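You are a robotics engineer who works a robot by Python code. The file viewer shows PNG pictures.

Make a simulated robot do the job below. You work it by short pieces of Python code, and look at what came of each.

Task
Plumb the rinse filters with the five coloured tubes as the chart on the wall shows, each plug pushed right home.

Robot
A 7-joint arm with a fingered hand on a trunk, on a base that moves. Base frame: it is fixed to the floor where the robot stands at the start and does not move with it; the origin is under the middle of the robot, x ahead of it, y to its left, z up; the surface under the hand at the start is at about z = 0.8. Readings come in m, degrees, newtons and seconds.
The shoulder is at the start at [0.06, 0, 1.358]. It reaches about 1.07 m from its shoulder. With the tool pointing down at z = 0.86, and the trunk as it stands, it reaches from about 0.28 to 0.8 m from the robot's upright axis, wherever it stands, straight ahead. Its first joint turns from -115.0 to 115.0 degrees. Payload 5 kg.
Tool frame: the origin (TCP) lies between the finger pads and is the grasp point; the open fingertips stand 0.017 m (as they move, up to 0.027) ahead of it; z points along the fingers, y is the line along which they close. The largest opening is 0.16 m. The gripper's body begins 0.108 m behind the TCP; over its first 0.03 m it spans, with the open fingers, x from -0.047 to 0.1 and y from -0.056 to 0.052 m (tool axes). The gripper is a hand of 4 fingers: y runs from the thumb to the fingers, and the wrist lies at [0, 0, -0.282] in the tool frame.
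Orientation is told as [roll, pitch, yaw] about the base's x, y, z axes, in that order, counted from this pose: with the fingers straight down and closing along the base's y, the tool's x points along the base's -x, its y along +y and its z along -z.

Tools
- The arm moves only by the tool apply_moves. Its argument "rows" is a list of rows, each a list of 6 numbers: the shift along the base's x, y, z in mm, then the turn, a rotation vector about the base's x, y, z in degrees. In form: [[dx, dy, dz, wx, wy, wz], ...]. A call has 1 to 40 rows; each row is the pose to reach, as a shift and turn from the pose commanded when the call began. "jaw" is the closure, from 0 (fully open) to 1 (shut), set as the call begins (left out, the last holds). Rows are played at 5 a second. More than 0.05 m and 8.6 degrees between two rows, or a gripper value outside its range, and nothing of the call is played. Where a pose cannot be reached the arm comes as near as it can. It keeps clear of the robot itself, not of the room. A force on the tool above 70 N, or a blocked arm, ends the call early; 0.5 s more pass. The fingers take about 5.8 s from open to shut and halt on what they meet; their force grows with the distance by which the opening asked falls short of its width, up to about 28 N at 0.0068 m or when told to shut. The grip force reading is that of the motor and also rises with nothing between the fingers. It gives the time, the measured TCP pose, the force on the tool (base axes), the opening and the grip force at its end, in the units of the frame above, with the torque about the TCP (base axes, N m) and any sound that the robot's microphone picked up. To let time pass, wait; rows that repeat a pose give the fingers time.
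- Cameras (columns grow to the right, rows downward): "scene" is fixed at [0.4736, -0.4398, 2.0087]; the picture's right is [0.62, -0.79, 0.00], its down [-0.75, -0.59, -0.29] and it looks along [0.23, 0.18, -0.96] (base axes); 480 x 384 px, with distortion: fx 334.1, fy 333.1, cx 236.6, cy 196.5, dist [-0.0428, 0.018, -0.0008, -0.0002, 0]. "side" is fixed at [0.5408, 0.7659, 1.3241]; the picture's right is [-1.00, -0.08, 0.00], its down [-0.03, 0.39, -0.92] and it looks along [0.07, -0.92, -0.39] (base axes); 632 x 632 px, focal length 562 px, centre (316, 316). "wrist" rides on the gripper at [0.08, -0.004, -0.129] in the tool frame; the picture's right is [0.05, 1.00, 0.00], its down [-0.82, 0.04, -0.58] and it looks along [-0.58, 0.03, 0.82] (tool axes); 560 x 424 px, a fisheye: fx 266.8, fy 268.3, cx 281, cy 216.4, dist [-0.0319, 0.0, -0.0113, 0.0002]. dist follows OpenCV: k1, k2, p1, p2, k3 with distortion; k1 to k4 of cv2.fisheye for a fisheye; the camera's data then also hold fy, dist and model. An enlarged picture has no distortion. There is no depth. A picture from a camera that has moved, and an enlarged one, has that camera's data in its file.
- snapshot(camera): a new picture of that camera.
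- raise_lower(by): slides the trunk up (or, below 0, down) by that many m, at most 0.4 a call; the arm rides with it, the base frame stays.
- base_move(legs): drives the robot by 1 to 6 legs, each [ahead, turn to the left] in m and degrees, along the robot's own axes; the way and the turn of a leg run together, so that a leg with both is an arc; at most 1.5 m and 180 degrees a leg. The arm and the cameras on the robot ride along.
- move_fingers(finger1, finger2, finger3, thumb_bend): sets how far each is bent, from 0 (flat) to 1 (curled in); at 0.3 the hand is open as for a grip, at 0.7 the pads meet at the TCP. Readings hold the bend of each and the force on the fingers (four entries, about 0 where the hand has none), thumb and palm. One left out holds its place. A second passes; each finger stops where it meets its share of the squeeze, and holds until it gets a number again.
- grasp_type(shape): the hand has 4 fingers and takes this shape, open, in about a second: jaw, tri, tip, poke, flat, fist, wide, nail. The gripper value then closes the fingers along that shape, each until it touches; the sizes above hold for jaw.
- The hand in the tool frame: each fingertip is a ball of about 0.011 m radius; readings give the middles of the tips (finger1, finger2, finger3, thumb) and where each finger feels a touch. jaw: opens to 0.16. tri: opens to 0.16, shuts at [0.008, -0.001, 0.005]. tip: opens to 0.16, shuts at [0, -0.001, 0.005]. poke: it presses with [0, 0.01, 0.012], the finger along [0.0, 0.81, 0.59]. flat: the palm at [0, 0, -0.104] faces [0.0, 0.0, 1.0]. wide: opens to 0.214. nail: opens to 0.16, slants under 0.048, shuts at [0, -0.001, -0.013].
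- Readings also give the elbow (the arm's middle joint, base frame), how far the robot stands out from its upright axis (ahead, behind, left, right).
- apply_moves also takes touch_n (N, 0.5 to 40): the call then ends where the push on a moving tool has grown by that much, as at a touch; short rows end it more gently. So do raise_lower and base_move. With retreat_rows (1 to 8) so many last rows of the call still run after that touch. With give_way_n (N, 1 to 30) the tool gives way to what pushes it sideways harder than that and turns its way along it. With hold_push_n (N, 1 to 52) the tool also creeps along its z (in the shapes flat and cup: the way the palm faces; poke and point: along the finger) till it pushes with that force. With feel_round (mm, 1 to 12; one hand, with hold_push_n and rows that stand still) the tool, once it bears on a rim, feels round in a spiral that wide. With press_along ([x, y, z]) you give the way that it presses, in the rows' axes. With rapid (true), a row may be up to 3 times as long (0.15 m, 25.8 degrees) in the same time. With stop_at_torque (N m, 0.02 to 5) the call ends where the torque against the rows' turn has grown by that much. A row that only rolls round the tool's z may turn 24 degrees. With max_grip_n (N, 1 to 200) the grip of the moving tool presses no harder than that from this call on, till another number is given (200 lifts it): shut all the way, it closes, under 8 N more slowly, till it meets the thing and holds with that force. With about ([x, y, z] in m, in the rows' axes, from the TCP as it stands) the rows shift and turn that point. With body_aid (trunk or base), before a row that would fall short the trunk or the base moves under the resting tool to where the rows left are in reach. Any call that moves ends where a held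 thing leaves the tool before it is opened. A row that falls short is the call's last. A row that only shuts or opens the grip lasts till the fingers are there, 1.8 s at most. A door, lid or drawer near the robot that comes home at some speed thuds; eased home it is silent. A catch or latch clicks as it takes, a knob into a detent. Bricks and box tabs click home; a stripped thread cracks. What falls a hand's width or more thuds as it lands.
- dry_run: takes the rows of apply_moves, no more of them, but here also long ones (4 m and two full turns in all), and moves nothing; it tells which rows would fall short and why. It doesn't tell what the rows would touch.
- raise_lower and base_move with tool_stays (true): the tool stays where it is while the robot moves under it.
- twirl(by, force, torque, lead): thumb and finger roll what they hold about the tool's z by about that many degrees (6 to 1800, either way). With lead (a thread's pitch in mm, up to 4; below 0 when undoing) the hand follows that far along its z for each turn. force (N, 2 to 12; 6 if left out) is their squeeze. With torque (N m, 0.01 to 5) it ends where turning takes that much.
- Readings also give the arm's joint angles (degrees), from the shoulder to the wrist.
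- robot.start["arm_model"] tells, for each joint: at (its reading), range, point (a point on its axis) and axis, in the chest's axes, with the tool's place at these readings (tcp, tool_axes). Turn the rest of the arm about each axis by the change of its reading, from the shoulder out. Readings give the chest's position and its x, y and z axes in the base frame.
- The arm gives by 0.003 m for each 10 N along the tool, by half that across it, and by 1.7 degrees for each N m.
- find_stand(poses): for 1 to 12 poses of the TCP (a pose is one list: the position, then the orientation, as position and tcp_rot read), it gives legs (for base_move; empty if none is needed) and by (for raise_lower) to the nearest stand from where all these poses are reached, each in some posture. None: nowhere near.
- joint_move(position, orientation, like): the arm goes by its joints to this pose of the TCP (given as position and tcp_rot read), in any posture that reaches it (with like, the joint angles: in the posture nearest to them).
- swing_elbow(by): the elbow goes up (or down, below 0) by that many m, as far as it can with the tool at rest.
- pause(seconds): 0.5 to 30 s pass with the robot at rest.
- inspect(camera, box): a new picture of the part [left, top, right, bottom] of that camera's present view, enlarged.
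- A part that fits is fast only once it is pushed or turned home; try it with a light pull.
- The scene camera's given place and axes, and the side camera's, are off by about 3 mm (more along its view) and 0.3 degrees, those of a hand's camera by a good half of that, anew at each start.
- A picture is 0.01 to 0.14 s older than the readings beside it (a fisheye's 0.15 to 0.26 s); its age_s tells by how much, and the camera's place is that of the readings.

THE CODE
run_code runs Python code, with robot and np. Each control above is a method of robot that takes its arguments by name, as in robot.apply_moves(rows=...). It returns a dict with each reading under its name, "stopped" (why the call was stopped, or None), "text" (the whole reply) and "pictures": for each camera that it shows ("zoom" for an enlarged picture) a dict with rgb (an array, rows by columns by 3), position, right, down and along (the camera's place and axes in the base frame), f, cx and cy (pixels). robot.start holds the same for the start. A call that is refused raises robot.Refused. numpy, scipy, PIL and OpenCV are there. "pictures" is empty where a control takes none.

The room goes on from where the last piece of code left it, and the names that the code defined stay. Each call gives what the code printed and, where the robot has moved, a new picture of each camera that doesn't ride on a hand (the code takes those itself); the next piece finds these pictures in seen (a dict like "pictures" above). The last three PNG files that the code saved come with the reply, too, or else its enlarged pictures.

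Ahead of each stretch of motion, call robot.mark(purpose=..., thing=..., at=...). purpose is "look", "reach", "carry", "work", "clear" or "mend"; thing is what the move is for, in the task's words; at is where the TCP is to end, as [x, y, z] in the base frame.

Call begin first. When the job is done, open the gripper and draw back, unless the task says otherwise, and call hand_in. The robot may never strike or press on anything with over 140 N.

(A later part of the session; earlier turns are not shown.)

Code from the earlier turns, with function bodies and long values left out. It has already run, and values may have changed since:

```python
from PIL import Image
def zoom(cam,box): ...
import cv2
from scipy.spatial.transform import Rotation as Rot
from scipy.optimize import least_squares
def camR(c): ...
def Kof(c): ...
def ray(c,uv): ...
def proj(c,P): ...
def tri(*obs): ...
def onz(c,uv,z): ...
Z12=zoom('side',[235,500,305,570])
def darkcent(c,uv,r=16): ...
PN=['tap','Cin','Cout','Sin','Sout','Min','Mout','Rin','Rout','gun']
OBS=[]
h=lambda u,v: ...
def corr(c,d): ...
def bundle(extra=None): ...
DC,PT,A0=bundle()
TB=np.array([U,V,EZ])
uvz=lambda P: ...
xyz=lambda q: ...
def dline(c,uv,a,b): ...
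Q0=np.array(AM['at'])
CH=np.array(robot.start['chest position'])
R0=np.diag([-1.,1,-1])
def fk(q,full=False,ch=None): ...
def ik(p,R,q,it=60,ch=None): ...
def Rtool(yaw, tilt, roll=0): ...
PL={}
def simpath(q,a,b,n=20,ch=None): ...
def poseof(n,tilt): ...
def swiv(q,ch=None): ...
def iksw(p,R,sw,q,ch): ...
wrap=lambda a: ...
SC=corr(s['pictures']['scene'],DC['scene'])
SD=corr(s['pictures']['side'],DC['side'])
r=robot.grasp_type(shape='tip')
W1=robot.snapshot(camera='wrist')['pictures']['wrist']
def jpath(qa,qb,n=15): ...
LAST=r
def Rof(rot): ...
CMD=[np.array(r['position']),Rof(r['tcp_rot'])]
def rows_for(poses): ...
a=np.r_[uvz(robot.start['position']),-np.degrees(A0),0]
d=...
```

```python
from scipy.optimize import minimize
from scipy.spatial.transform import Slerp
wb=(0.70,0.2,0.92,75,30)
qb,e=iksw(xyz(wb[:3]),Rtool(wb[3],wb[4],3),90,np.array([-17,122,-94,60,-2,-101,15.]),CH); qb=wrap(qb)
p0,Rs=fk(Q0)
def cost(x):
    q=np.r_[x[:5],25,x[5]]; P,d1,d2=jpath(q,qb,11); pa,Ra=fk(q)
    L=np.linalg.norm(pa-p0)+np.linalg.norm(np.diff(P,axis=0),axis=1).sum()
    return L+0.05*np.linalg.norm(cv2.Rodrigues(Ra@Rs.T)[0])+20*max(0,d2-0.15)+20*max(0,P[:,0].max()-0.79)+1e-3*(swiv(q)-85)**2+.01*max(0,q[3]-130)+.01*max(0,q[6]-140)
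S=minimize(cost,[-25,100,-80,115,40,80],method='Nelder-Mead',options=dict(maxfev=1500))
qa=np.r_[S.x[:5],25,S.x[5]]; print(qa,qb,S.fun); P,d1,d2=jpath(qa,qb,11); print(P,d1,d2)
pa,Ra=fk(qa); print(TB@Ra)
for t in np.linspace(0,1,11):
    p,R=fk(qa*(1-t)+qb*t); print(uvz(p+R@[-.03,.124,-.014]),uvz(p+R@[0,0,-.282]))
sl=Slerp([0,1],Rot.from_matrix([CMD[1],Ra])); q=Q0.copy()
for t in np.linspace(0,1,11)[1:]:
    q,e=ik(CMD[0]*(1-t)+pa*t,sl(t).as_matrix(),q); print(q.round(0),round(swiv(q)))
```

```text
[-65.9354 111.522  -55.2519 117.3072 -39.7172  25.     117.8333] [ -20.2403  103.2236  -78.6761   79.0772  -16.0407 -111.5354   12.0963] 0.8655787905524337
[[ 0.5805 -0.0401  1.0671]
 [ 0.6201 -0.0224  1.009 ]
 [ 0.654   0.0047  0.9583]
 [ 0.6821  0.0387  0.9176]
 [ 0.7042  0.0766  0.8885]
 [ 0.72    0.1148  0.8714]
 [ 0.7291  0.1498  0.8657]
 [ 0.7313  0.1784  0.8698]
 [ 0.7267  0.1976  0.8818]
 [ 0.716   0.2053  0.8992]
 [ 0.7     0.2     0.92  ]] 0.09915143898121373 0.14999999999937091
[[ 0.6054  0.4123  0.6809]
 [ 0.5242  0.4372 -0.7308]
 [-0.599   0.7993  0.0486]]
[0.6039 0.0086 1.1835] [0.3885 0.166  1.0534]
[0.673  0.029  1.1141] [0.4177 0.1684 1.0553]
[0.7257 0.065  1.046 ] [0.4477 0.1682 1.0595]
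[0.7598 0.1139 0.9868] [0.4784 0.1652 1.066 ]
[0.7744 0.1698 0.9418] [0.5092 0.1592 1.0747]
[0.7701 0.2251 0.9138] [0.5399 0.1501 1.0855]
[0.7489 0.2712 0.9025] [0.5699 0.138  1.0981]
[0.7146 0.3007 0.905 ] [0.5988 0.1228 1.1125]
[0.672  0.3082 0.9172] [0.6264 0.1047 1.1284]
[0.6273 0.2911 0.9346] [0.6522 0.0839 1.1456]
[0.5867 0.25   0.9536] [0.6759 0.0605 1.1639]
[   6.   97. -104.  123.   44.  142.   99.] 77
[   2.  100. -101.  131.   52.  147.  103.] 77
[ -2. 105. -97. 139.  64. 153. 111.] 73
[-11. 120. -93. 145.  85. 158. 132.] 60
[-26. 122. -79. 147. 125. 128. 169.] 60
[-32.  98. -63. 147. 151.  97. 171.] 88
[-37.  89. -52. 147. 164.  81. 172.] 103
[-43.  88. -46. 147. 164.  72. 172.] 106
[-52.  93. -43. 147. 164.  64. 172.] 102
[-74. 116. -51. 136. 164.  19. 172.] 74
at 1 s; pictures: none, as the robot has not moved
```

```python
for qa in [[-22,98,-80,105,70,25,110],[-25,92,-72,105,70,20,110],[-30,95,-72,105,60,15,100],[-30,98,-75,100,60,15,100],[-25,90,-65,105,60,15,100],[-25,95,-68,100,70,20,110]]:
    qa=np.array(qa,float); pa,Ra=fk(qa)
    sl=Slerp([0,1],Rot.from_matrix([CMD[1],Ra])); q=Q0.copy(); m=0
    for t in np.linspace(0,1,21)[1:]:
        q,e=ik(CMD[0]*(1-t)+pa*t,sl(t).as_matrix(),q); m=max(m,q[3])
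    P,d1,d2=jpath(q,qb,11)
    print(qa,round(swiv(qa)),uvz(pa),uvz(Ra[:,2]).round(2),'pred',q.round(0),round(swiv(q)),round(m),'dev %.2f %.2f'%(d1,d2),P.min(0).round(2),P.max(0).round(2))
    print('   ',P[::2].round(2).tolist())
```

```text
[-22.  98. -80. 105.  70.  25. 110.] 90 [ 0.6609 -0.2794  1.1111] [ 0.31 -0.84 -0.45] pred [  -5.  148. -133.  105.   90.   86.   98.] 23 116 dev 0.28 0.37 [ 0.66 -0.34  0.92] [0.92 0.2  1.31]
    [[0.66, -0.28, 1.11], [0.68, -0.34, 1.26], [0.79, -0.28, 1.31], [0.91, -0.14, 1.21], [0.89, 0.04, 1.03], [0.7, 0.2, 0.92]]
[-25.  92. -72. 105.  70.  20. 110.] 99 [ 0.6736 -0.2146  1.0617] [ 0.36 -0.76 -0.54] pred [ -13.  150. -130.  105.   93.   89.   98.] 23 116 dev 0.28 0.36 [ 0.67 -0.29  0.92] [0.92 0.2  1.28]
    [[0.67, -0.21, 1.06], [0.7, -0.29, 1.22], [0.8, -0.24, 1.28], [0.91, -0.11, 1.19], [0.89, 0.06, 1.02], [0.7, 0.2, 0.92]]
[-30.  95. -72. 105.  60.  15. 100.] 97 [ 0.6885 -0.1836  1.073 ] [ 0.43 -0.79 -0.44] pred [ -19.  152. -127.  105.   91.   82.   79.] 23 116 dev 0.26 0.33 [ 0.69 -0.24  0.92] [0.92 0.2  1.27]
    [[0.69, -0.18, 1.07], [0.72, -0.24, 1.22], [0.82, -0.19, 1.27], [0.91, -0.07, 1.17], [0.88, 0.08, 1.01], [0.7, 0.2, 0.92]]
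[-30.  98. -75. 100.  60.  15. 100.] 93 [ 0.7349 -0.1608  1.0852] [ 0.51 -0.77 -0.4 ] pred [ -15.  150. -133.  100.   93.   77.   81.] 23 116 dev 0.24 0.33 [ 0.7  -0.22  0.92] [0.93 0.2  1.28]
    [[0.73, -0.16, 1.09], [0.77, -0.22, 1.24], [0.85, -0.17, 1.28], [0.93, -0.05, 1.18], [0.88, 0.09, 1.02], [0.7, 0.2, 0.92]]
[-25.  90. -65. 105.  60.  15. 100.] 106 [ 0.6555 -0.1955  1.016 ] [ 0.34 -0.75 -0.57] pred [ -22.  152. -120.  105.   92.   88.   79.] 26 116 dev 0.28 0.34 [ 0.66 -0.27  0.92] [0.91 0.2  1.23]
    [[0.66, -0.2, 1.02], [0.7, -0.27, 1.16], [0.8, -0.21, 1.23], [0.9, -0.08, 1.15], [0.88, 0.09, 1.0], [0.7, 0.2, 0.92]]
[-25.  95. -68. 100.  70.  20. 110.] 100 [ 0.6888 -0.1794  0.9987] [ 0.38 -0.71 -0.59] pred [ -17.  152. -127.  100.   95.   87.  100.] 24 116 dev 0.29 0.35 [ 0.69 -0.26  0.92] [0.92 0.2  1.24]
    [[0.69, -0.18, 1.0], [0.73, -0.26, 1.16], [0.82, -0.2, 1.24], [0.92, -0.08, 1.16], [0.88, 0.08, 1.01], [0.7, 0.2, 0.92]]
at 1 s; pictures: none, as the robot has not moved
```

```python
from scipy.ndimage import gaussian_filter1d
def show(r):
    global LAST; LAST=r
    ft=np.array(r['fingertips'])
    print('t',r['clock'],'stop',r['stopped'],'tcp',uvz(r['position']),'rot',r['tcp_rot'],'F',uvz(r['wrist_force']).round(1),'w',r['width'],'g',r['gripper_force'],'ff',r['finger forces'])
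    print('   q',r['joint angles'],'tips',ft[1],ft[3],'chest',r['chest position'][2],{k:v for k,v in r.items() if k not in BASEKEYS})
    return r
BASEKEYS=set(LAST.keys())
def sync(r=None):
    r=r or LAST; CMD[0]=np.array(r['position']); CMD[1]=Rof(r['tcp_rot'])
def plan(wps,v=0.04,w=7.5,blend=0.8):
    P=np.array([CMD[0]]+[p for p,R in wps]); Rs=Rot.from_matrix([CMD[1]]+[R for p,R in wps])
    seg=[max(np.linalg.norm(P[i+1]-P[i])/v,np.degrees((Rs[i+1]*Rs[i].inv()).magnitude())/w,0.05) for i in range(len(wps))]
    T=np.r_[0,np.cumsum(seg)]; pad=2*blend; n=int(np.ceil(T[-1]+2*pad-1)); 
    tt=np.arange(-2*pad-1,T[-1]+2*pad+1,0.05); tc=np.clip(tt,0,T[-1])
    X=np.c_[np.array([np.interp(tc,T,P[:,k]) for k in range(3)]).T,Slerp(T,Rs)(tc).as_quat()]
    for i in range(1,len(X)):
        if X[i,3:]@X[i-1,3:]<0: X[i,3:]*=-1
    X=gaussian_filter1d(X,blend/0.05,axis=0,mode='nearest')
    ts=np.linspace(-pad,T[-1]+pad,n+1)[1:]; Y=np.array([np.interp(ts,tt,X[:,k]) for k in range(7)]).T
    out=[(y[:3],Rot.from_quat(y[3:]).as_matrix()) for y in Y]; out[-1]=(np.array(wps[-1][0]),wps[-1][1]); return out
def play(poses,**kw):
    for i in range(0,len(poses),40):
        part=poses[i:i+40]; r=robot.apply_moves(rows=rows_for(part),**kw); show(r)
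        if r['stopped']: sync(r); return r
        CMD[0],CMD[1]=np.array(part[-1][0]),part[-1][1]
    return r
def go(wps,v=0.04,w=7.5,blend=0.8,hold=0,**kw):
    ps=plan(wps,v,w,blend); return play(ps+[ps[-1]]*hold,**kw)
def dry(wps,**k):
    ps=plan(wps,**k); st=int(np.ceil(len(ps)/39)); ps=ps[::-1][::st][::-1]; return robot.dry_run(rows=rows_for(ps))['text'].split('fingertips at')[0]
wp=[(xyz([0.68,-0.08,1.08]),Rtool(-20,50))]
t=dry(wp); print(t)
if t.startswith('every'): r=go(wp,v=0.025,w=4,jaw=0.85); print(swiv(np.array(r['joint angles'])))
```

```text
every row is in reach

t 7.7 stop None tcp [ 0.6791 -0.0798  1.0793] rot [-0.1, -49.6, -44.0] F [-0.4  0.   0.9] w 0.0234 g 0.0 ff [0.0, 0.0, 0.1, 0.0, 0.0, 0.0]
   q [-21.0, 62.1, -56.5, 124.2, 146.9, 40.8, 151.2] tips [-0.0003  0.0222  0.006 ] [-0.0006 -0.0252  0.0047] chest 1.3573 {"joints allow a turn about the tool's z of": [50.0, -150.0]}
130.94074953241375
at 8 s; pictures: scene, side
```

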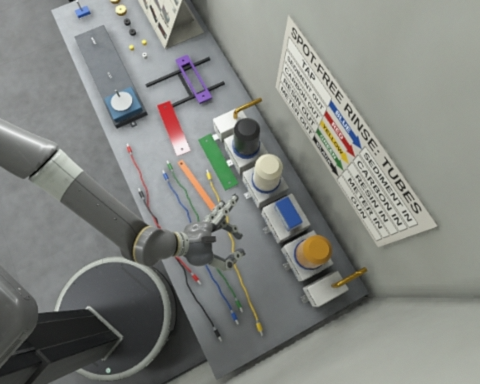

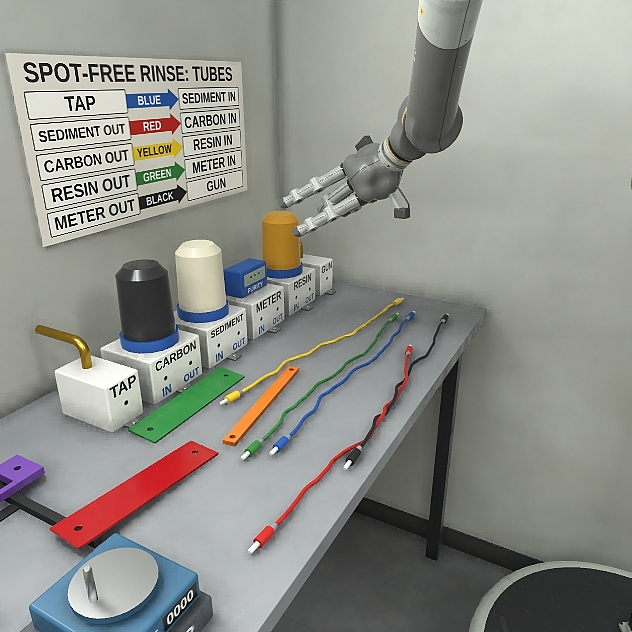

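```python
qa=np.array(LAST['joint angles']); print(uvz(fk(qa)[0]))
for wb in [(0.70,0.2,0.92,75,30),(0.68,0.17,0.96,60,30),(0.68,0.17,0.96,45,35),(0.68,0.13,0.98,30,35),(0.66,0.15,0.98,45,30)]:
  for sw in (95,115):
    qb,e=iksw(xyz(wb[:3]),Rtool(wb[3],wb[4]),sw,np.array([-17,122,-94,60,-2,-101,15.]),CH); qb=wrap(qb)
    P,d1,d2=jpath(qa,qb,11); print(wb,sw,qb.round(0),'dev %.2f %.2f'%(d1,d2),P[1::2].round(2).tolist())
W2=robot.snapshot(camera='wrist')['pictures']['wrist']
Image.fromarray(W2['rgb']).resize((1120,848),Image.LANCZOS).save('a.png')
z=zoom('wrist',[200,150,360,290]); print({a:b for a,b in z.items() if a!='rgb'},z['rgb'].shape); Image.fromarray(z['rgb']).save('b.png')
Image.fromarray(zoom('scene',[165,190,265,280])['rgb']).resize((850,768),Image.LANCZOS).save('c.png')
```

```text
[ 0.6796 -0.0795  1.0796]
(0.7, 0.2, 0.92, 75, 30) 95 [ -21.  100.  -75.   82.  -21. -105.    5.] dev 0.27 0.35 [[0.65, -0.12, 1.05], [0.67, -0.22, 1.11], [0.8, -0.18, 1.23], [0.9, 0.03, 1.2], [0.81, 0.2, 1.01]]
(0.7, 0.2, 0.92, 75, 30) 115 [-16.  88. -60.  82. -42. -90.  -8.] dev 0.23 0.29 [[0.65, -0.1, 1.04], [0.66, -0.18, 1.07], [0.79, -0.16, 1.15], [0.89, 0.02, 1.13], [0.8, 0.19, 0.98]]
(0.68, 0.17, 0.96, 60, 30) 95 [ -27.   96.  -75.   97.  -20. -104.   11.] dev 0.23 0.33 [[0.64, -0.12, 1.05], [0.63, -0.22, 1.11], [0.75, -0.2, 1.23], [0.86, -0.01, 1.21], [0.78, 0.16, 1.04]]
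(0.68, 0.17, 0.96, 60, 30) 115 [-22.  82. -62.  97. -39. -88.  -4.] dev 0.18 0.27 [[0.64, -0.1, 1.04], [0.63, -0.19, 1.07], [0.74, -0.18, 1.16], [0.84, -0.02, 1.15], [0.78, 0.14, 1.02]]
(0.68, 0.17, 0.96, 45, 35) 95 [-32.  97. -73. 105. -14. -97.  16.] dev 0.19 0.30 [[0.64, -0.12, 1.04], [0.61, -0.21, 1.09], [0.71, -0.2, 1.2], [0.82, -0.03, 1.2], [0.77, 0.14, 1.04]]
(0.68, 0.17, 0.96, 45, 35) 115 [-26.  82. -60. 105. -29. -82.  -1.] dev 0.14 0.26 [[0.64, -0.1, 1.04], [0.61, -0.18, 1.06], [0.7, -0.18, 1.14], [0.8, -0.05, 1.13], [0.76, 0.12, 1.02]]
(0.68, 0.13, 0.98, 30, 35) 95 [-35.  95. -73. 111. -16. -90.  23.] dev 0.17 0.28 [[0.63, -0.11, 1.04], [0.59, -0.21, 1.09], [0.68, -0.21, 1.19], [0.79, -0.06, 1.2], [0.76, 0.1, 1.06]]
(0.68, 0.13, 0.98, 30, 35) 115 [-28.  80. -62. 111. -29. -75.   6.] dev 0.14 0.24 [[0.63, -0.1, 1.04], [0.59, -0.18, 1.06], [0.67, -0.19, 1.13], [0.77, -0.08, 1.14], [0.75, 0.08, 1.04]]
(0.66, 0.15, 0.98, 45, 30) 95 [-33.  95. -75. 108. -20. -99.  18.] dev 0.19 0.30 [[0.63, -0.12, 1.04], [0.61, -0.22, 1.1], [0.71, -0.2, 1.22], [0.81, -0.03, 1.21], [0.76, 0.13, 1.06]]
(0.66, 0.15, 0.98, 45, 30) 115 [-27.  79. -63. 108. -37. -82.   2.] dev 0.14 0.25 [[0.64, -0.1, 1.04], [0.6, -0.18, 1.07], [0.69, -0.19, 1.15], [0.79, -0.05, 1.15], [0.75, 0.11, 1.04]]
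{'position': array([ 0.4764, -0.2503,  1.1006]), 'right': array([ 0.6721,  0.7393, -0.0412]), 'down': array([ 0.0938, -0.0298,  0.9952]), 'along': array([ 0.7345, -0.6727, -0.0893]), 'f': 876.8, 'cx': 283.7, 'cy': 266.6, 'age_s': 0.236} (560, 560, 3)
at 8 s; pictures: a.png, b.png, c.png
```

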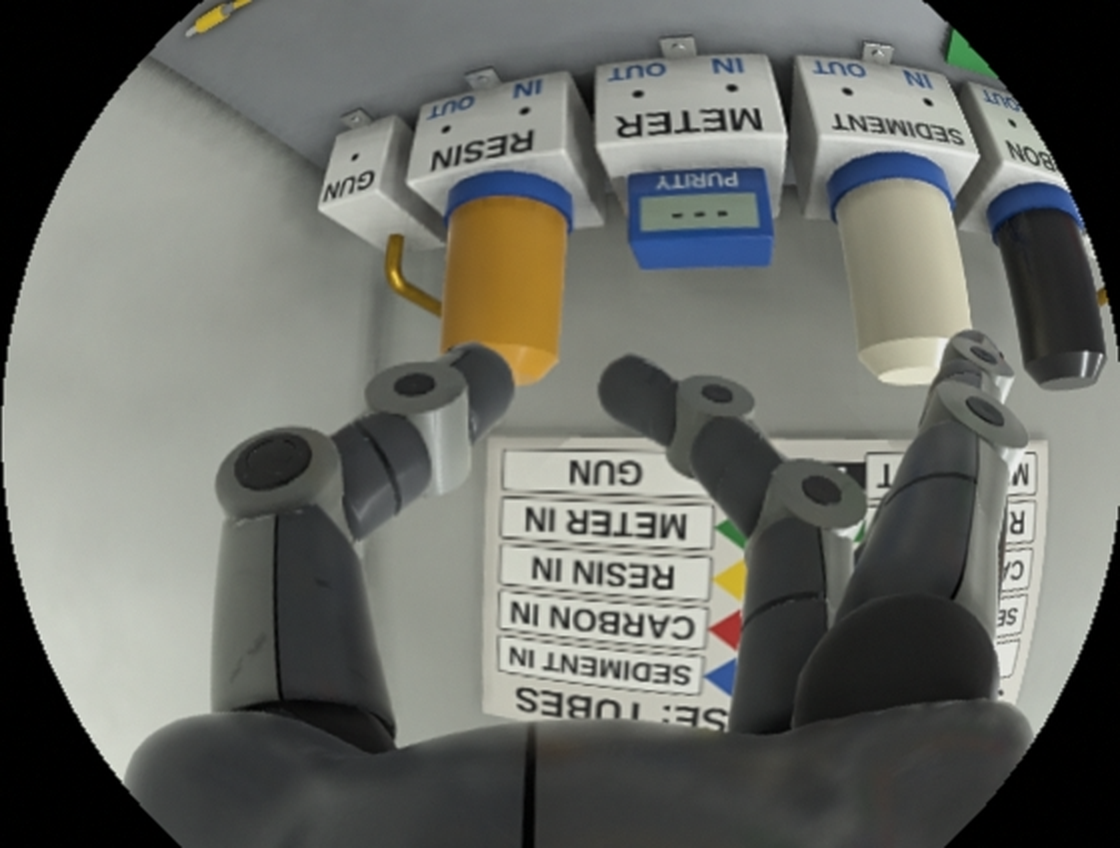

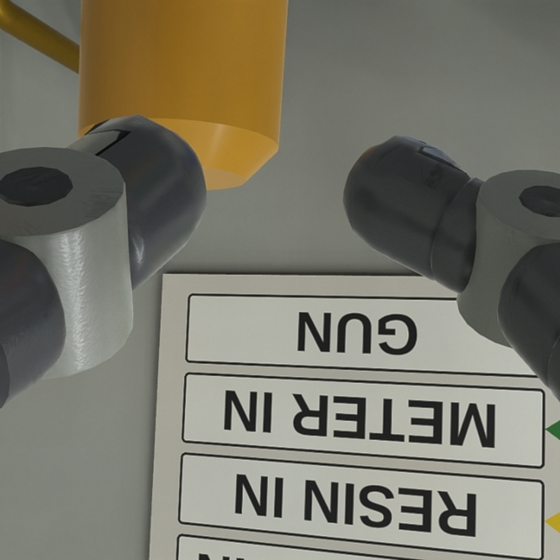

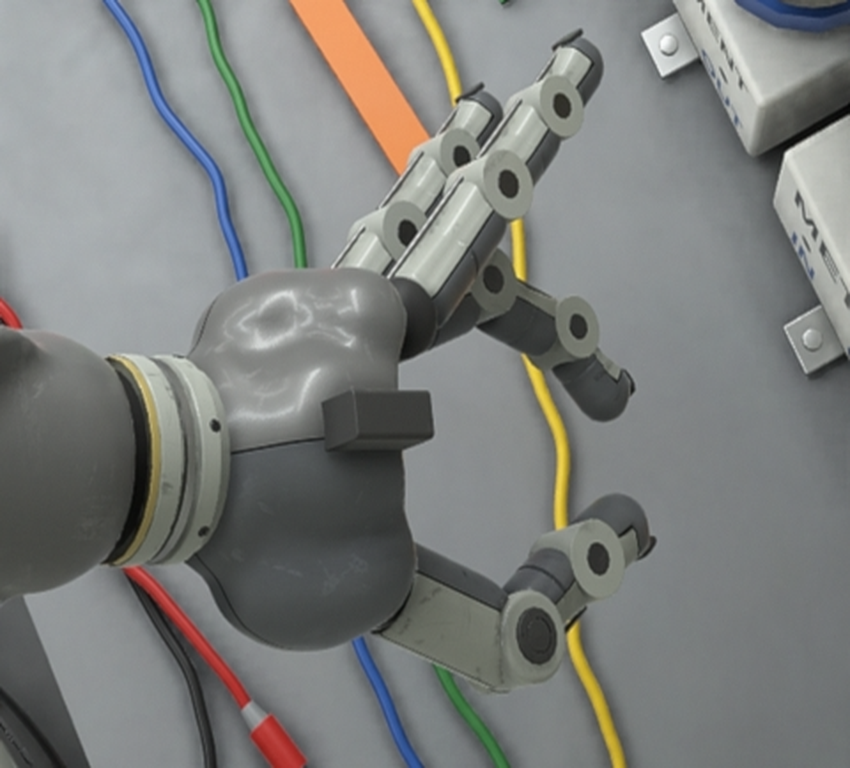

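```python
def wcam(): return robot.snapshot(camera='wrist')['pictures']['wrist']
def zat(cam,P,half,base=None):
    c=base or {'side':SD,'scene':SC}.get(cam) or wcam()
    uv=proj(c,P); H,Wd=c['rgb'].shape[:2]
    x0=int(np.clip(uv[0]-half,0,Wd-2*half)); y0=int(np.clip(uv[1]-half,0,H-2*half))
    return zoom(cam,[x0,y0,x0+2*half,y0+2*half])
for n in PN[2:]:
    z=zat('wrist',PT[n],47,W2); pr=proj(corr(z,DC['wrist']),PT[n]); m=darkcent(z,pr,28); print(n,pr,np.round(m,1)); OBS.append(('wrist',z,n,m,1.5))
zs=zoom('scene',[165,190,265,280]); sd=robot.snapshot(camera='side')['pictures']['side']
k=zs['rgb'].shape[1]/850
P,e=tri((corr(zs,DC['scene']),(425*k,420*k)),(corr(sd,DC['side']),(361,137))); print('fin in tool',Rof(LAST['tcp_rot']).T@(P-LAST['position']),e)
DC,PT,A1=bundle()
def rotof(R): return Rot.from_matrix(R@R0.T).as_euler('xyz',degrees=True)
pb=xyz([0.68,0.17,0.96]);Rb=Rtool(45,35)
try:
    r=robot.joint_move(position=pb.tolist(),orientation=rotof(Rb).tolist(),like=[-26,82,-60,105,-29,-82,-1]); show(r); sync()
except robot.Refused as e: print('refused',e)
```

```text
Cout [350.19   377.9349] [353.9 374.2]
Sin [179.4679 417.5237] [182.  414.6]
Sout [105.1947 409.6968] [106.9 407.2]
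Min [228.507  346.7589] [230.7 342.8]
Mout [248.695  346.6634] [249.1 343.4]
Rin [298.6343 333.9176] [296.4 330.9]
Rout [323.3218 344.4703] [319.8 342.8]
gun [341.1808 349.8785] [335.6 348.9]
fin in tool [-0.0736 -0.0176 -0.1325] [0.006 0.006]
rms 0.3859552385386499 yaw -24.25027996239584 u,z [0.8261 0.8377] sd [0.0013 0.0016 0.0019]
v [ 0.377   0.2849  0.2187  0.1347  0.0686 -0.0156 -0.0817 -0.1662 -0.2324 -0.3251]
{'g': np.float64(0.8043), 'o': np.float64(0.8056), 'p': np.float64(0.8057), 's': np.float64(0.8048)}
side [-0.2391  1.193   2.358 ] [0.0491 0.0244 0.0123]
scene [-0.7937  0.2179 -2.675 ] [ 0.0662 -0.1734 -0.0733]
wrist [0.075  0.1909 0.3254] [-0.0554  0.0471  0.0706]
t 14.1 stop None tcp [0.6799 0.1701 0.9612] rot [0.1, -35.0, 20.5] F [0.2 0.8 0.2] w 0.0234 g 0.0 ff [0.1, 0.0, 0.1, 0.0, 0.0, 0.0]
   q [-24.6, 80.1, -58.2, 104.7, -31.7, -79.7, -2.8] tips [-0.0003  0.0222  0.006 ] [-0.0006 -0.0252  0.0047] chest 1.3583 {}
at 14 s; pictures: scene, side, 040_zoom.png, 041_zoom.png, 042_zoom.png
```

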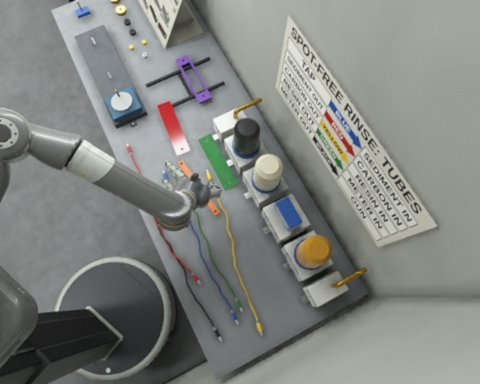

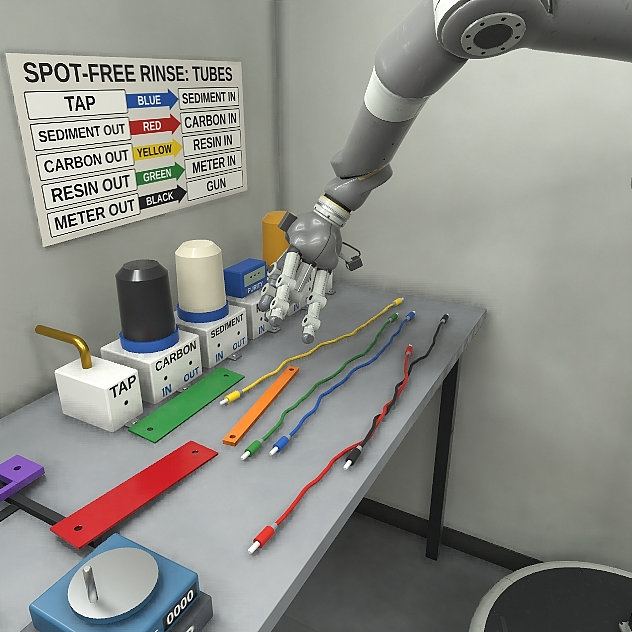

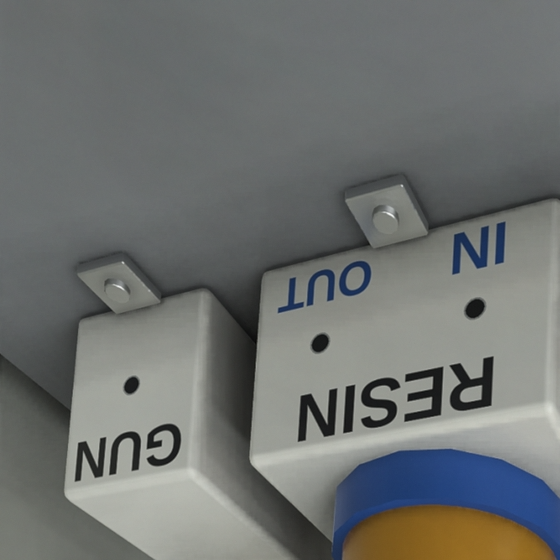

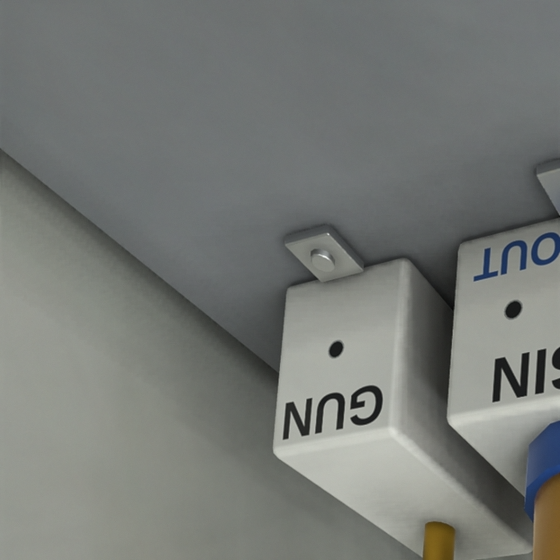

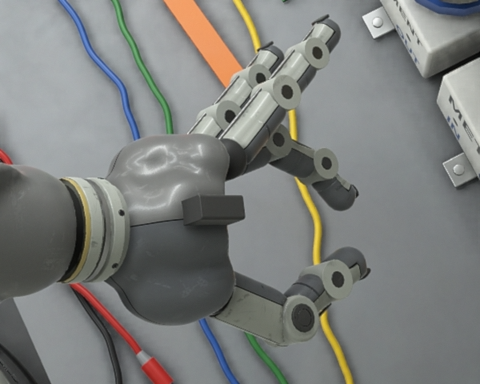

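```python
W3=wcam(); ims=[]
for n in ['tap','Cin','Cout','Sin']:
    z=zat('wrist',PT[n],47,W3); pr=proj(corr(z,DC['wrist']),PT[n])
    try:
        m=darkcent(z,pr,32); print(n,pr,np.round(m,1))
        if np.linalg.norm(pr-m)<10: OBS.append(('wrist',z,n,m,1.5))
    except Exception as e: print(n,pr,e)
    ims.append(z['rgb'])
DC,PT,A1=bundle()
for n in PL: PL[n]=(uvz(PT['p_'+n]),PL[n][1])
PC=np.array([-0.0004,-0.0015,0.0053])
def pinch(q,yaw,tilt=30,roll=3):
    R=Rtool(yaw,tilt,roll); return (xyz(q)-R@PC,R)
dirv=lambda yaw:np.array([np.cos(np.radians(yaw)),np.sin(np.radians(yaw)),0])
c,yaw=PL['yelL']; g=c-0.003*dirv(yaw)
wp=[pinch(g+[0,0,0.028]-0.008*dirv(yaw),yaw)]
t=dry(wp); print(t)
if t.startswith('every'): go(wp,v=0.03,w=6)
def save(*ims):
    for i,im in enumerate(ims):
        im=im['rgb'] if isinstance(im,dict) else im
        Image.fromarray(np.ascontiguousarray(im)).save('abc'[i]+'.png')
W4=wcam(); za=zat('wrist',xyz(c),60,W4); zb=zat('side',xyz(c),52)
save(cv2.resize(W4['rgb'],None,fx=2,fy=2),za,zb)
print(proj(corr(za,DC['wrist']),xyz([c+k*dirv(yaw) for k in(-.013,0,.013,.029)])),proj(corr(zb,DC['side']),xyz([c+k*dirv(yaw) for k in(-.013,0,.013,.029)])))
```

```text
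tap [273.5176 286.143 ] [287.7 293.5]
Cin [287.2562 297.0761] [281.5 296.1]
Cout [304.8112 308.8152] [298.7 307. ]
Sin [330.7615 329.3833] [323.4 325.6]
rms 0.4005538970921951 yaw -24.302790128044183 u,z [0.8269 0.8382] sd [0.001  0.0014 0.0015]
v [ 0.3761  0.2841  0.218   0.1339  0.068  -0.0161 -0.0821 -0.1664 -0.2326 -0.3251]
{'g': np.float64(0.805), 'o': np.float64(0.8062), 'p': np.float64(0.8062), 's': np.float64(0.8055)}
side [-0.5253  0.453   4.2081] [0.0549 0.0285 0.0641]
scene [-0.677   0.2866 -2.0227] [ 0.055  -0.1308 -0.0512]
wrist [-0.1869  0.355   1.5221] [-0.0784 -0.0248  0.0533]
every row is in reach

t 16.4 stop None tcp [0.7152 0.2242 0.8382] rot [3.5, -29.9, 54.1] F [-0.3 -0.7  0.1] w 0.0234 g 0.0 ff [0.1, 0.0, 0.1, 0.0, 0.0, 0.1]
   q [-9.7, 98.1, -58.4, 62.4, -43.7, -87.5, -4.1] tips [-0.0003  0.0222  0.006 ] [-0.0006 -0.0252  0.0047] chest 1.3593 {"joints allow a turn about the tool's z of": [180.0, -150.0]}
[[290.3453 241.3142]
 [287.5159 294.4362]
 [285.0423 340.8773]
 [282.3942 390.5937]] [[351.0173 303.8079]
 [318.3123 321.8957]
 [284.9855 340.3273]
 [243.0875 363.4994]]
at 16 s; pictures: scene, side, a.png, b.png, c.png
```

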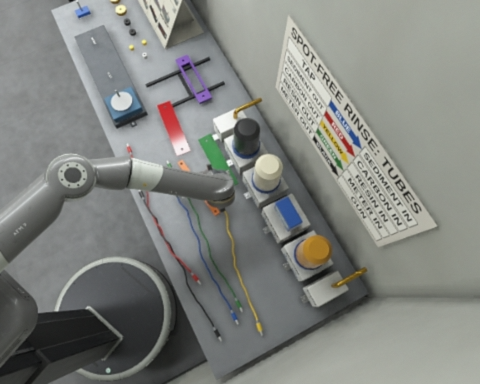

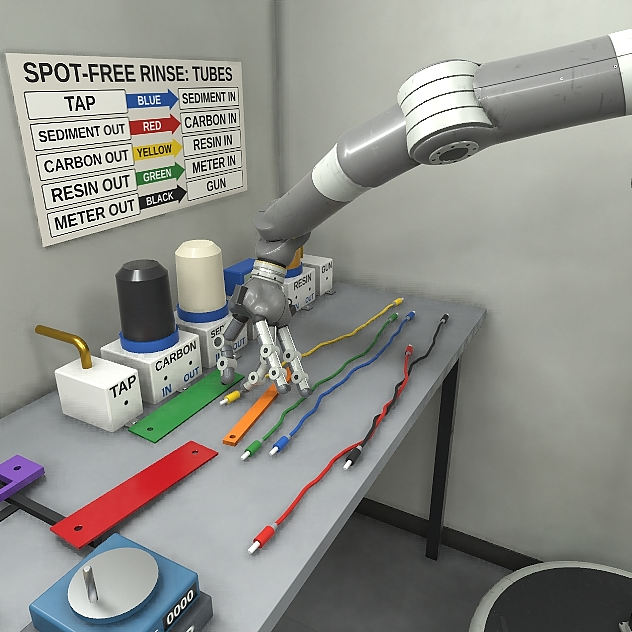

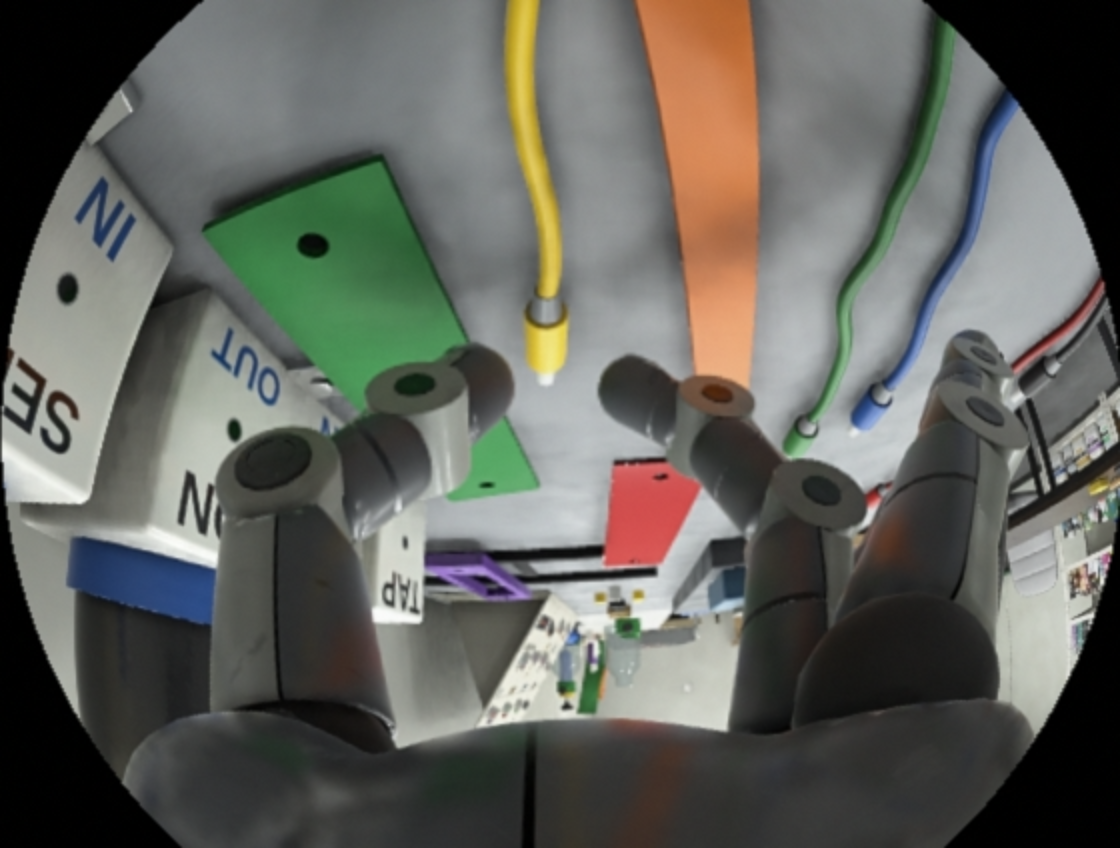

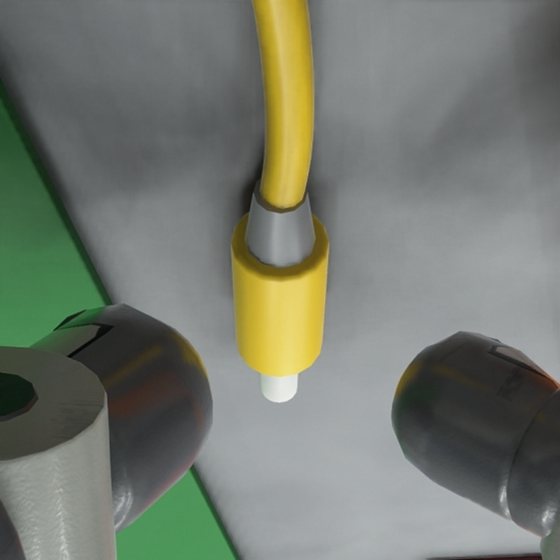

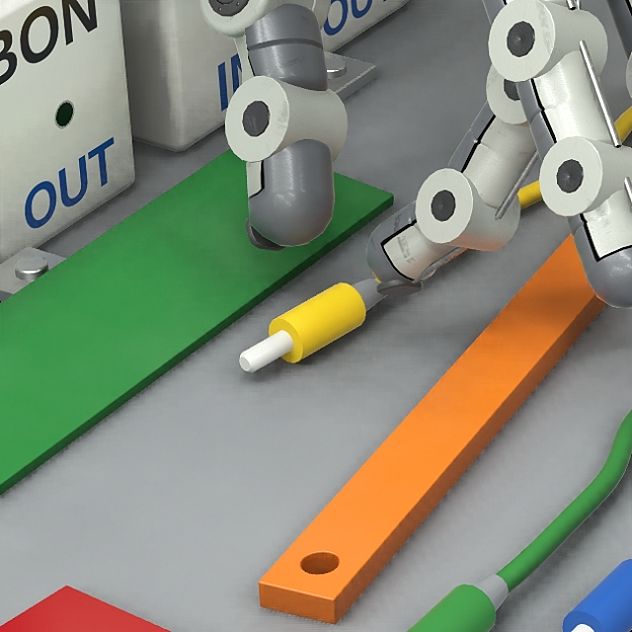

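```python
from scipy.ndimage import map_coordinates
DIM=dict(r=0.007,L=0.026,rp=0.003,Lp=0.016)
def axis_of(yaw,pit): return xyz([np.cos(np.radians(yaw))*np.cos(np.radians(pit)),np.sin(np.radians(yaw))*np.cos(np.radians(pit)),np.sin(np.radians(pit))])
def contour(x,c,D=None):
    D=D or DIM; C=xyz(x[:3]); a=axis_of(x[3],x[4]); o=np.array(c['position']); w=o-C; wa=w@a; e1=w-wa*a; dist=np.linalg.norm(e1); e1/=dist; e2=np.cross(a,e1)
    r,L,rp,Lp=D['r'],D['L'],D['rp'],D['Lp']; P=[];T=[]
    def line(rr,s0,s1,n):
        th=np.arccos(rr/dist)
        for sg in(1,-1):
            for s_ in np.linspace(s0,s1,n): P.append(C+a*s_+rr*(np.cos(th)*e1+sg*np.sin(th)*e2)); T.append(a)
    def arc(rr,s_,t0,t1,n):
        for t in np.radians(np.linspace(t0,t1,n)): P.append(C+a*s_+rr*(np.cos(t)*e1+np.sin(t)*e2)); T.append(-np.sin(t)*e1+np.cos(t)*e2)
    line(r,-L/2+.001,L/2-.001,10)
    if wa<0:
        arc(r,L/2,-70,70,13); arc(r,-L/2,-70,70,9); arc(r,-L/2,95,125,3); arc(r,-L/2,-125,-95,3)
        hid=min((r-0.0007)*(-wa+L)/dist+.001,Lp-.0015); line(rp,L/2+hid,L/2+Lp-.0012,3); arc(rp,L/2+Lp-.001,-70,70,11)
    else:
        arc(r,-L/2,-70,70,11); arc(r,L/2,95,135,4); arc(r,L/2,-135,-95,4); line(rp,L/2+.001,L/2+Lp-.0015,8); arc(rp-.0009,L/2+Lp,150,210,5)
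    return np.array(P),np.array(T)
def tipballs(r=None):
    r=r or LAST; R=Rof(r['tcp_rot']); return [(np.array(r['position'])+R@np.array(t),rad) for t,rad in zip(r['fingertips'],(.011,.011,.011,.012))]
def fitplug(x0,pics,prior=(.01,.01,.01,10,10),rng=(22,14,8,5,4,3),dims=False,draw=True,occl=True):
    x=np.array(x0,float); D=dict(DIM); ims=[cv2.GaussianBlur(cv2.cvtColor(np.ascontiguousarray(c['rgb']),cv2.COLOR_RGB2LAB).astype(np.float32),(0,0),1.0)*np.float32([1,2,2]) for c in pics]
    for R_ in rng:
        M=[]
        for c,im in zip(pics,ims):
            P,T=contour(x,c,D); uv=proj(c,P); t=proj(c,P+T*1e-4)-uv; n=np.c_[t[:,1],-t[:,0]]; n/=np.linalg.norm(n,axis=1)[:,None]
            ks=np.arange(-R_,R_+.01,.25); S_=uv[:,None]+n[:,None]*ks[None,:,None]
            val=np.stack([map_coordinates(im[...,k],[S_[...,1],S_[...,0]],order=1,mode='nearest') for k in range(3)],-1)
            g=gaussian_filter1d(np.linalg.norm(np.gradient(val,axis=1),axis=2)*4,2,axis=1); j=(np.sqrt(g)*np.exp(-.5*(ks/R_/1.2)**2)).argmax(1); gm=g[np.arange(len(j)),j]
            w=np.clip(gm/12,0,1)
            if occl:
                o=np.array(c['position']); d=P-o; dl=np.linalg.norm(d,axis=1); d/=dl[:,None]
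                for B,rad in tipballs():
                    s_=d@(B-o); w[(np.linalg.norm(B-o-d*s_[:,None],axis=1)<rad+.0004)&(s_<dl+.003)]=0
            M.append((S_[np.arange(len(j)),j],n,w))
        def res(y):
            DD=dict(zip(DIM,y[5:])) if dims else D
            r=[((proj(c,contour(y,c,DD)[0])-m)*n).sum(1)*w for c,(m,n,w) in zip(pics,M)]
            r=np.concatenate(r); sc=max(1,R_/5); r=np.sign(r)*sc*np.sqrt(np.log1p((r/sc)**2))
            return np.r_[r,2*(y[:5]-x0)/np.array(prior)]
        y0=np.r_[x,list(D.values())] if dims else x
        S=least_squares(res,y0,x_scale=np.r_[1e-3,1e-3,1e-3,1,1,[1e-3]*(len(y0)-5)],max_nfev=12); x=S.x[:5]
        if dims: D=dict(zip(DIM,S.x[5:]))
    outs=[]
    for c,(m,n,w) in zip(pics,M):
        uv=proj(c,contour(x,c,D)[0]); ce=uv.mean(0); hw=max(np.ptp(uv,axis=0).max()*0.85,60); k=280/hw
        im=cv2.warpAffine(np.ascontiguousarray(c['rgb']),np.array([[k,0,280-k*ce[0]],[0,k,280-k*ce[1]]]),(560,560),flags=cv2.INTER_CUBIC)
        for p,ww in zip((uv-ce)*k+280,w): cv2.circle(im,(int(round(p[0])),int(round(p[1]))),2,(255,0,255) if ww>0 else (0,255,255),-1)
        outs.append(im)
    print('plug',x,'rms px %.2f'%np.sqrt(np.mean(S.fun**2)),D if dims else '')
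    return x,np.hstack(outs)
cw=lambda z:corr(z,DC['wrist']); cs=lambda z:corr(z,DC['side']); cc=lambda z:corr(z,DC['scene'])
x0=np.r_[c,yaw,0]
x1,i1=fitplug(x0,[cw(za),cs(zb)],dims=True)
x2,i2=fitplug(x0,[cw(za)])
x3,i3=fitplug(np.r_[PL['redL'][0],PL['redL'][1],0],[cs(Z12)],prior=(.01,.01,.0001,10,.1),dims=True)
save(i1,np.hstack([i2,i3]))
for B,rad in tipballs(): print(proj(cw(za),B),rad*za['f']/np.linalg.norm(B-za['position']),proj(cs(zb),B),rad*zb['f']/np.linalg.norm(B-zb['position']))
```

```text
plug [ 0.721   0.2368  0.8056 80.9292  0.4506] rms px 0.56 {'r': np.float64(0.007021095854087032), 'L': np.float64(0.026163171033574326), 'rp': np.float64(0.0031963235633827042), 'Lp': np.float64(0.015727169401372525)}
plug [ 0.7212  0.2376  0.8053 80.9051  0.7085] rms px 0.39 
plug [ 0.4896  0.4844  0.8062 86.4439  0.0013] rms px 0.19 {'r': np.float64(0.006938578809308843), 'L': np.float64(0.025298752194000015), 'rp': np.float64(0.0032177459703568835), 'Lp': np.float64(0.015880460349971624)}
[1468.2343  324.3623] 70.18617785060937 [758.1869 289.8629] 39.65599638648209
[475.6747 423.7089] 79.18766309653687 [399.4384 249.9037] 37.97409299685589
[1186.1493  711.7753] 61.48793546884453 [620.7855 270.3054] 41.75922879515435
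[124.6134 415.3932] 87.30249343113941 [285.3104 202.4358] 40.151115441243135
at 16 s; pictures: a.png, b.png
```

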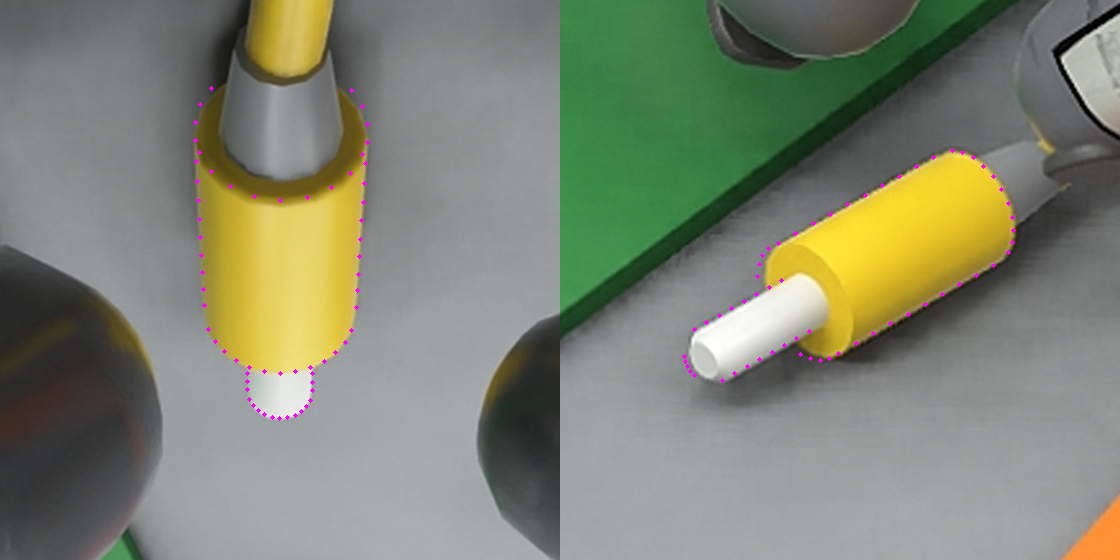

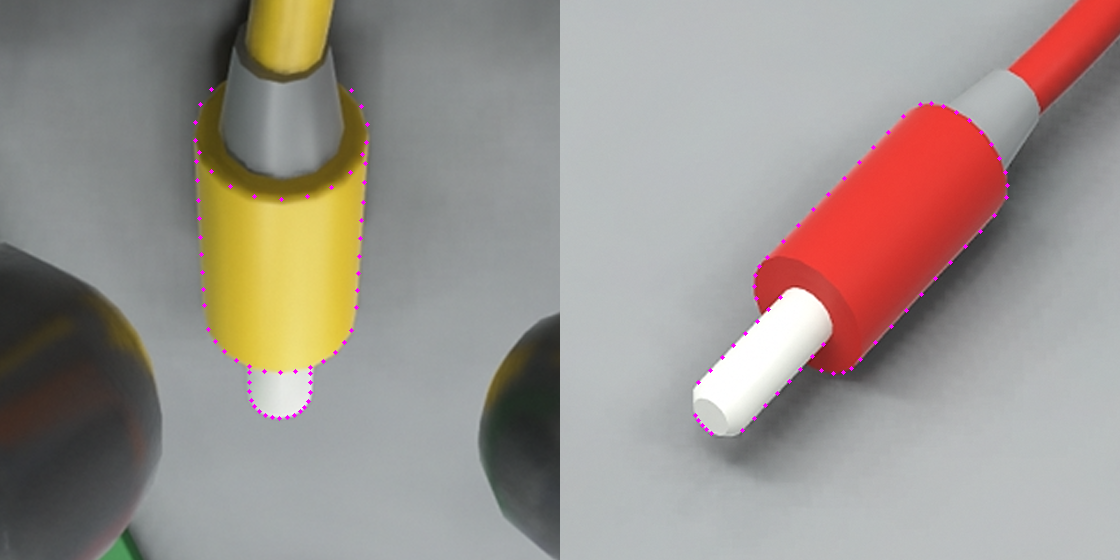

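```python
DIM.update(r=0.00697,L=0.0257,rp=0.0032,Lp=0.016); PC=np.array([-0.0003,-0.0011,0.0053])
print('strip edge',uvz(onz(cw(za),(0,110),0.7986)),uvz(onz(cw(za),(240,560),0.7986)))
c=np.array([0.7205,0.2372,0.8056]); yaw=80.9; g=c-0.003*dirv(yaw)
def lin(a,b,n):
    sl=Slerp([0,1],Rot.from_matrix([a[1],b[1]])); return [(a[0]*(1-t)+b[0]*t,sl(t).as_matrix()) for t in np.linspace(0,1,n+1)[1:]]
A=pinch(np.r_[g[:2],0.816],yaw); B=pinch(np.r_[g[:2],0.8085],yaw)
r=play(lin(CMD,A,4)+lin(A,B,6),jaw=0.885,touch_n=2.5)
print([uvz(b) for b,_ in tipballs()]); print(r['torque'])
W4=wcam(); za=zat('wrist',xyz(c),50,W4); zb=zat('side',xyz(c),45)
save(za,zb)
```

```text
strip edge [0.7521 0.2007 0.7986] [0.7505 0.3609 0.7986]
t 17.9 stop stopped in row 5: the force on the tool changed by as much as was asked; the commanded pose now lies on the row's line, as far along as the tool got tcp [0.7183 0.2306 0.8221] rot [3.3, -30.0, 55.1] F [ 0.4 -0.2  2.5] w 0.0186 g 0.1 ff [0.0, 0.0, 0.0, 0.0, 1.1, 0.0]
   q [-8.6, 100.2, -58.2, 58.3, -44.2, -85.9, -3.7] tips [-0.0004  0.0197  0.0058] [ 0.0002 -0.0214  0.004 ] chest 1.3593 {'touch': [None, None, None, [0.0087, -0.0244, 0.019]], "joints allow a turn about the tool's z of": [180.0, -150.0], 'stopped in row 5': "the force on the tool changed by as much as was asked; the commanded pose now lies on the row's line, as far along as the tool got"}
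[array([0.5932, 0.2185, 0.8231]), array([0.6991, 0.2369, 0.8183]), array([0.6027, 0.2699, 0.8527]), array([0.7395, 0.2291, 0.8175])]
[-0.03, -0.02, 0.01]
at 18 s; pictures: scene, side, a.png, b.png
```

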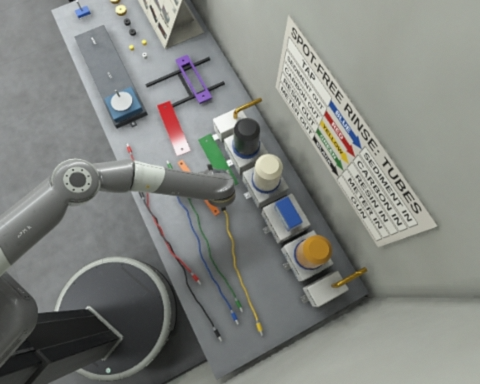

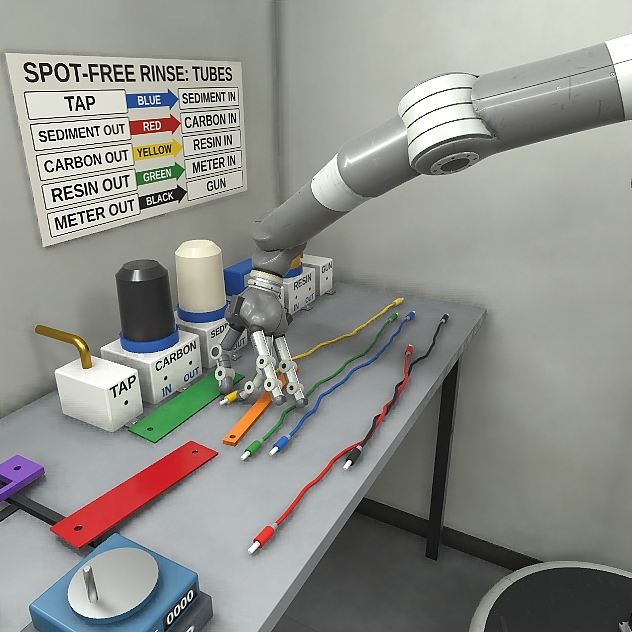

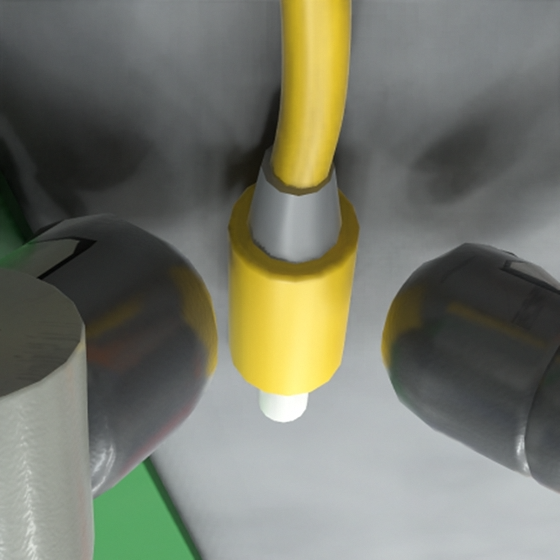

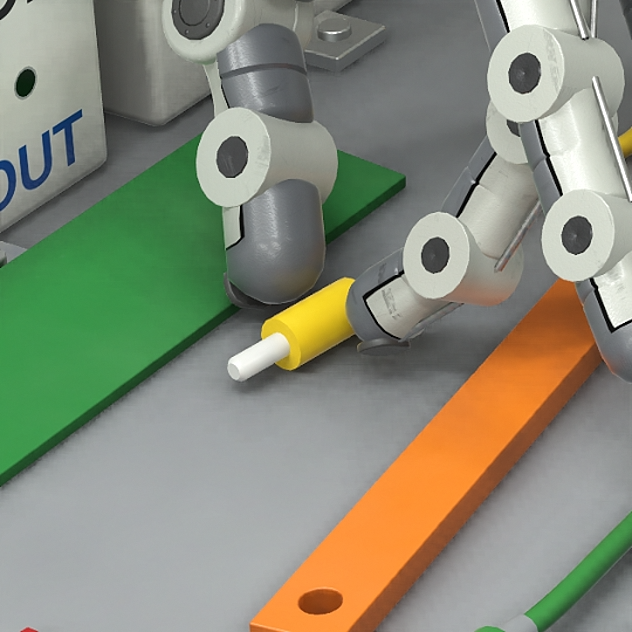

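```python
tb=tipballs()
z1=zat('side',(tb[1][0]+tb[3][0])/2-[0,0,.006],24)
z2=zat('wrist',tb[3][0]-[0,0,.008],36,W4); z3=zat('wrist',tb[1][0]-[0,0,.008],36,W4)
def circ(z,c):
    im=np.ascontiguousarray(z['rgb']).copy()
    for B,rad in tipballs():
        p=proj(c,B); cv2.circle(im,(int(p[0]),int(p[1])),int(rad*c['f']/((B-c['position'])@c['along'])),(255,0,255),1)
    p=proj(c,np.array(LAST['position'])+Rof(LAST['tcp_rot'])@LAST['touch'][3]); cv2.circle(im,(int(p[0]),int(p[1])),3,(255,0,0),-1)
    return im
gam=lambda im:(255*(im/255.)**0.6).astype(np.uint8)
save(cv2.resize(circ(z1,cs(z1)),None,fx=1.5,fy=1.5,interpolation=cv2.INTER_CUBIC),gam(np.hstack([circ(z2,cw(z2)),circ(z3,cw(z3))])))
print(robot.snapshot(camera='wrist')['text'])
```

```text
taken
at 18 s; pictures: a.png, b.png
```

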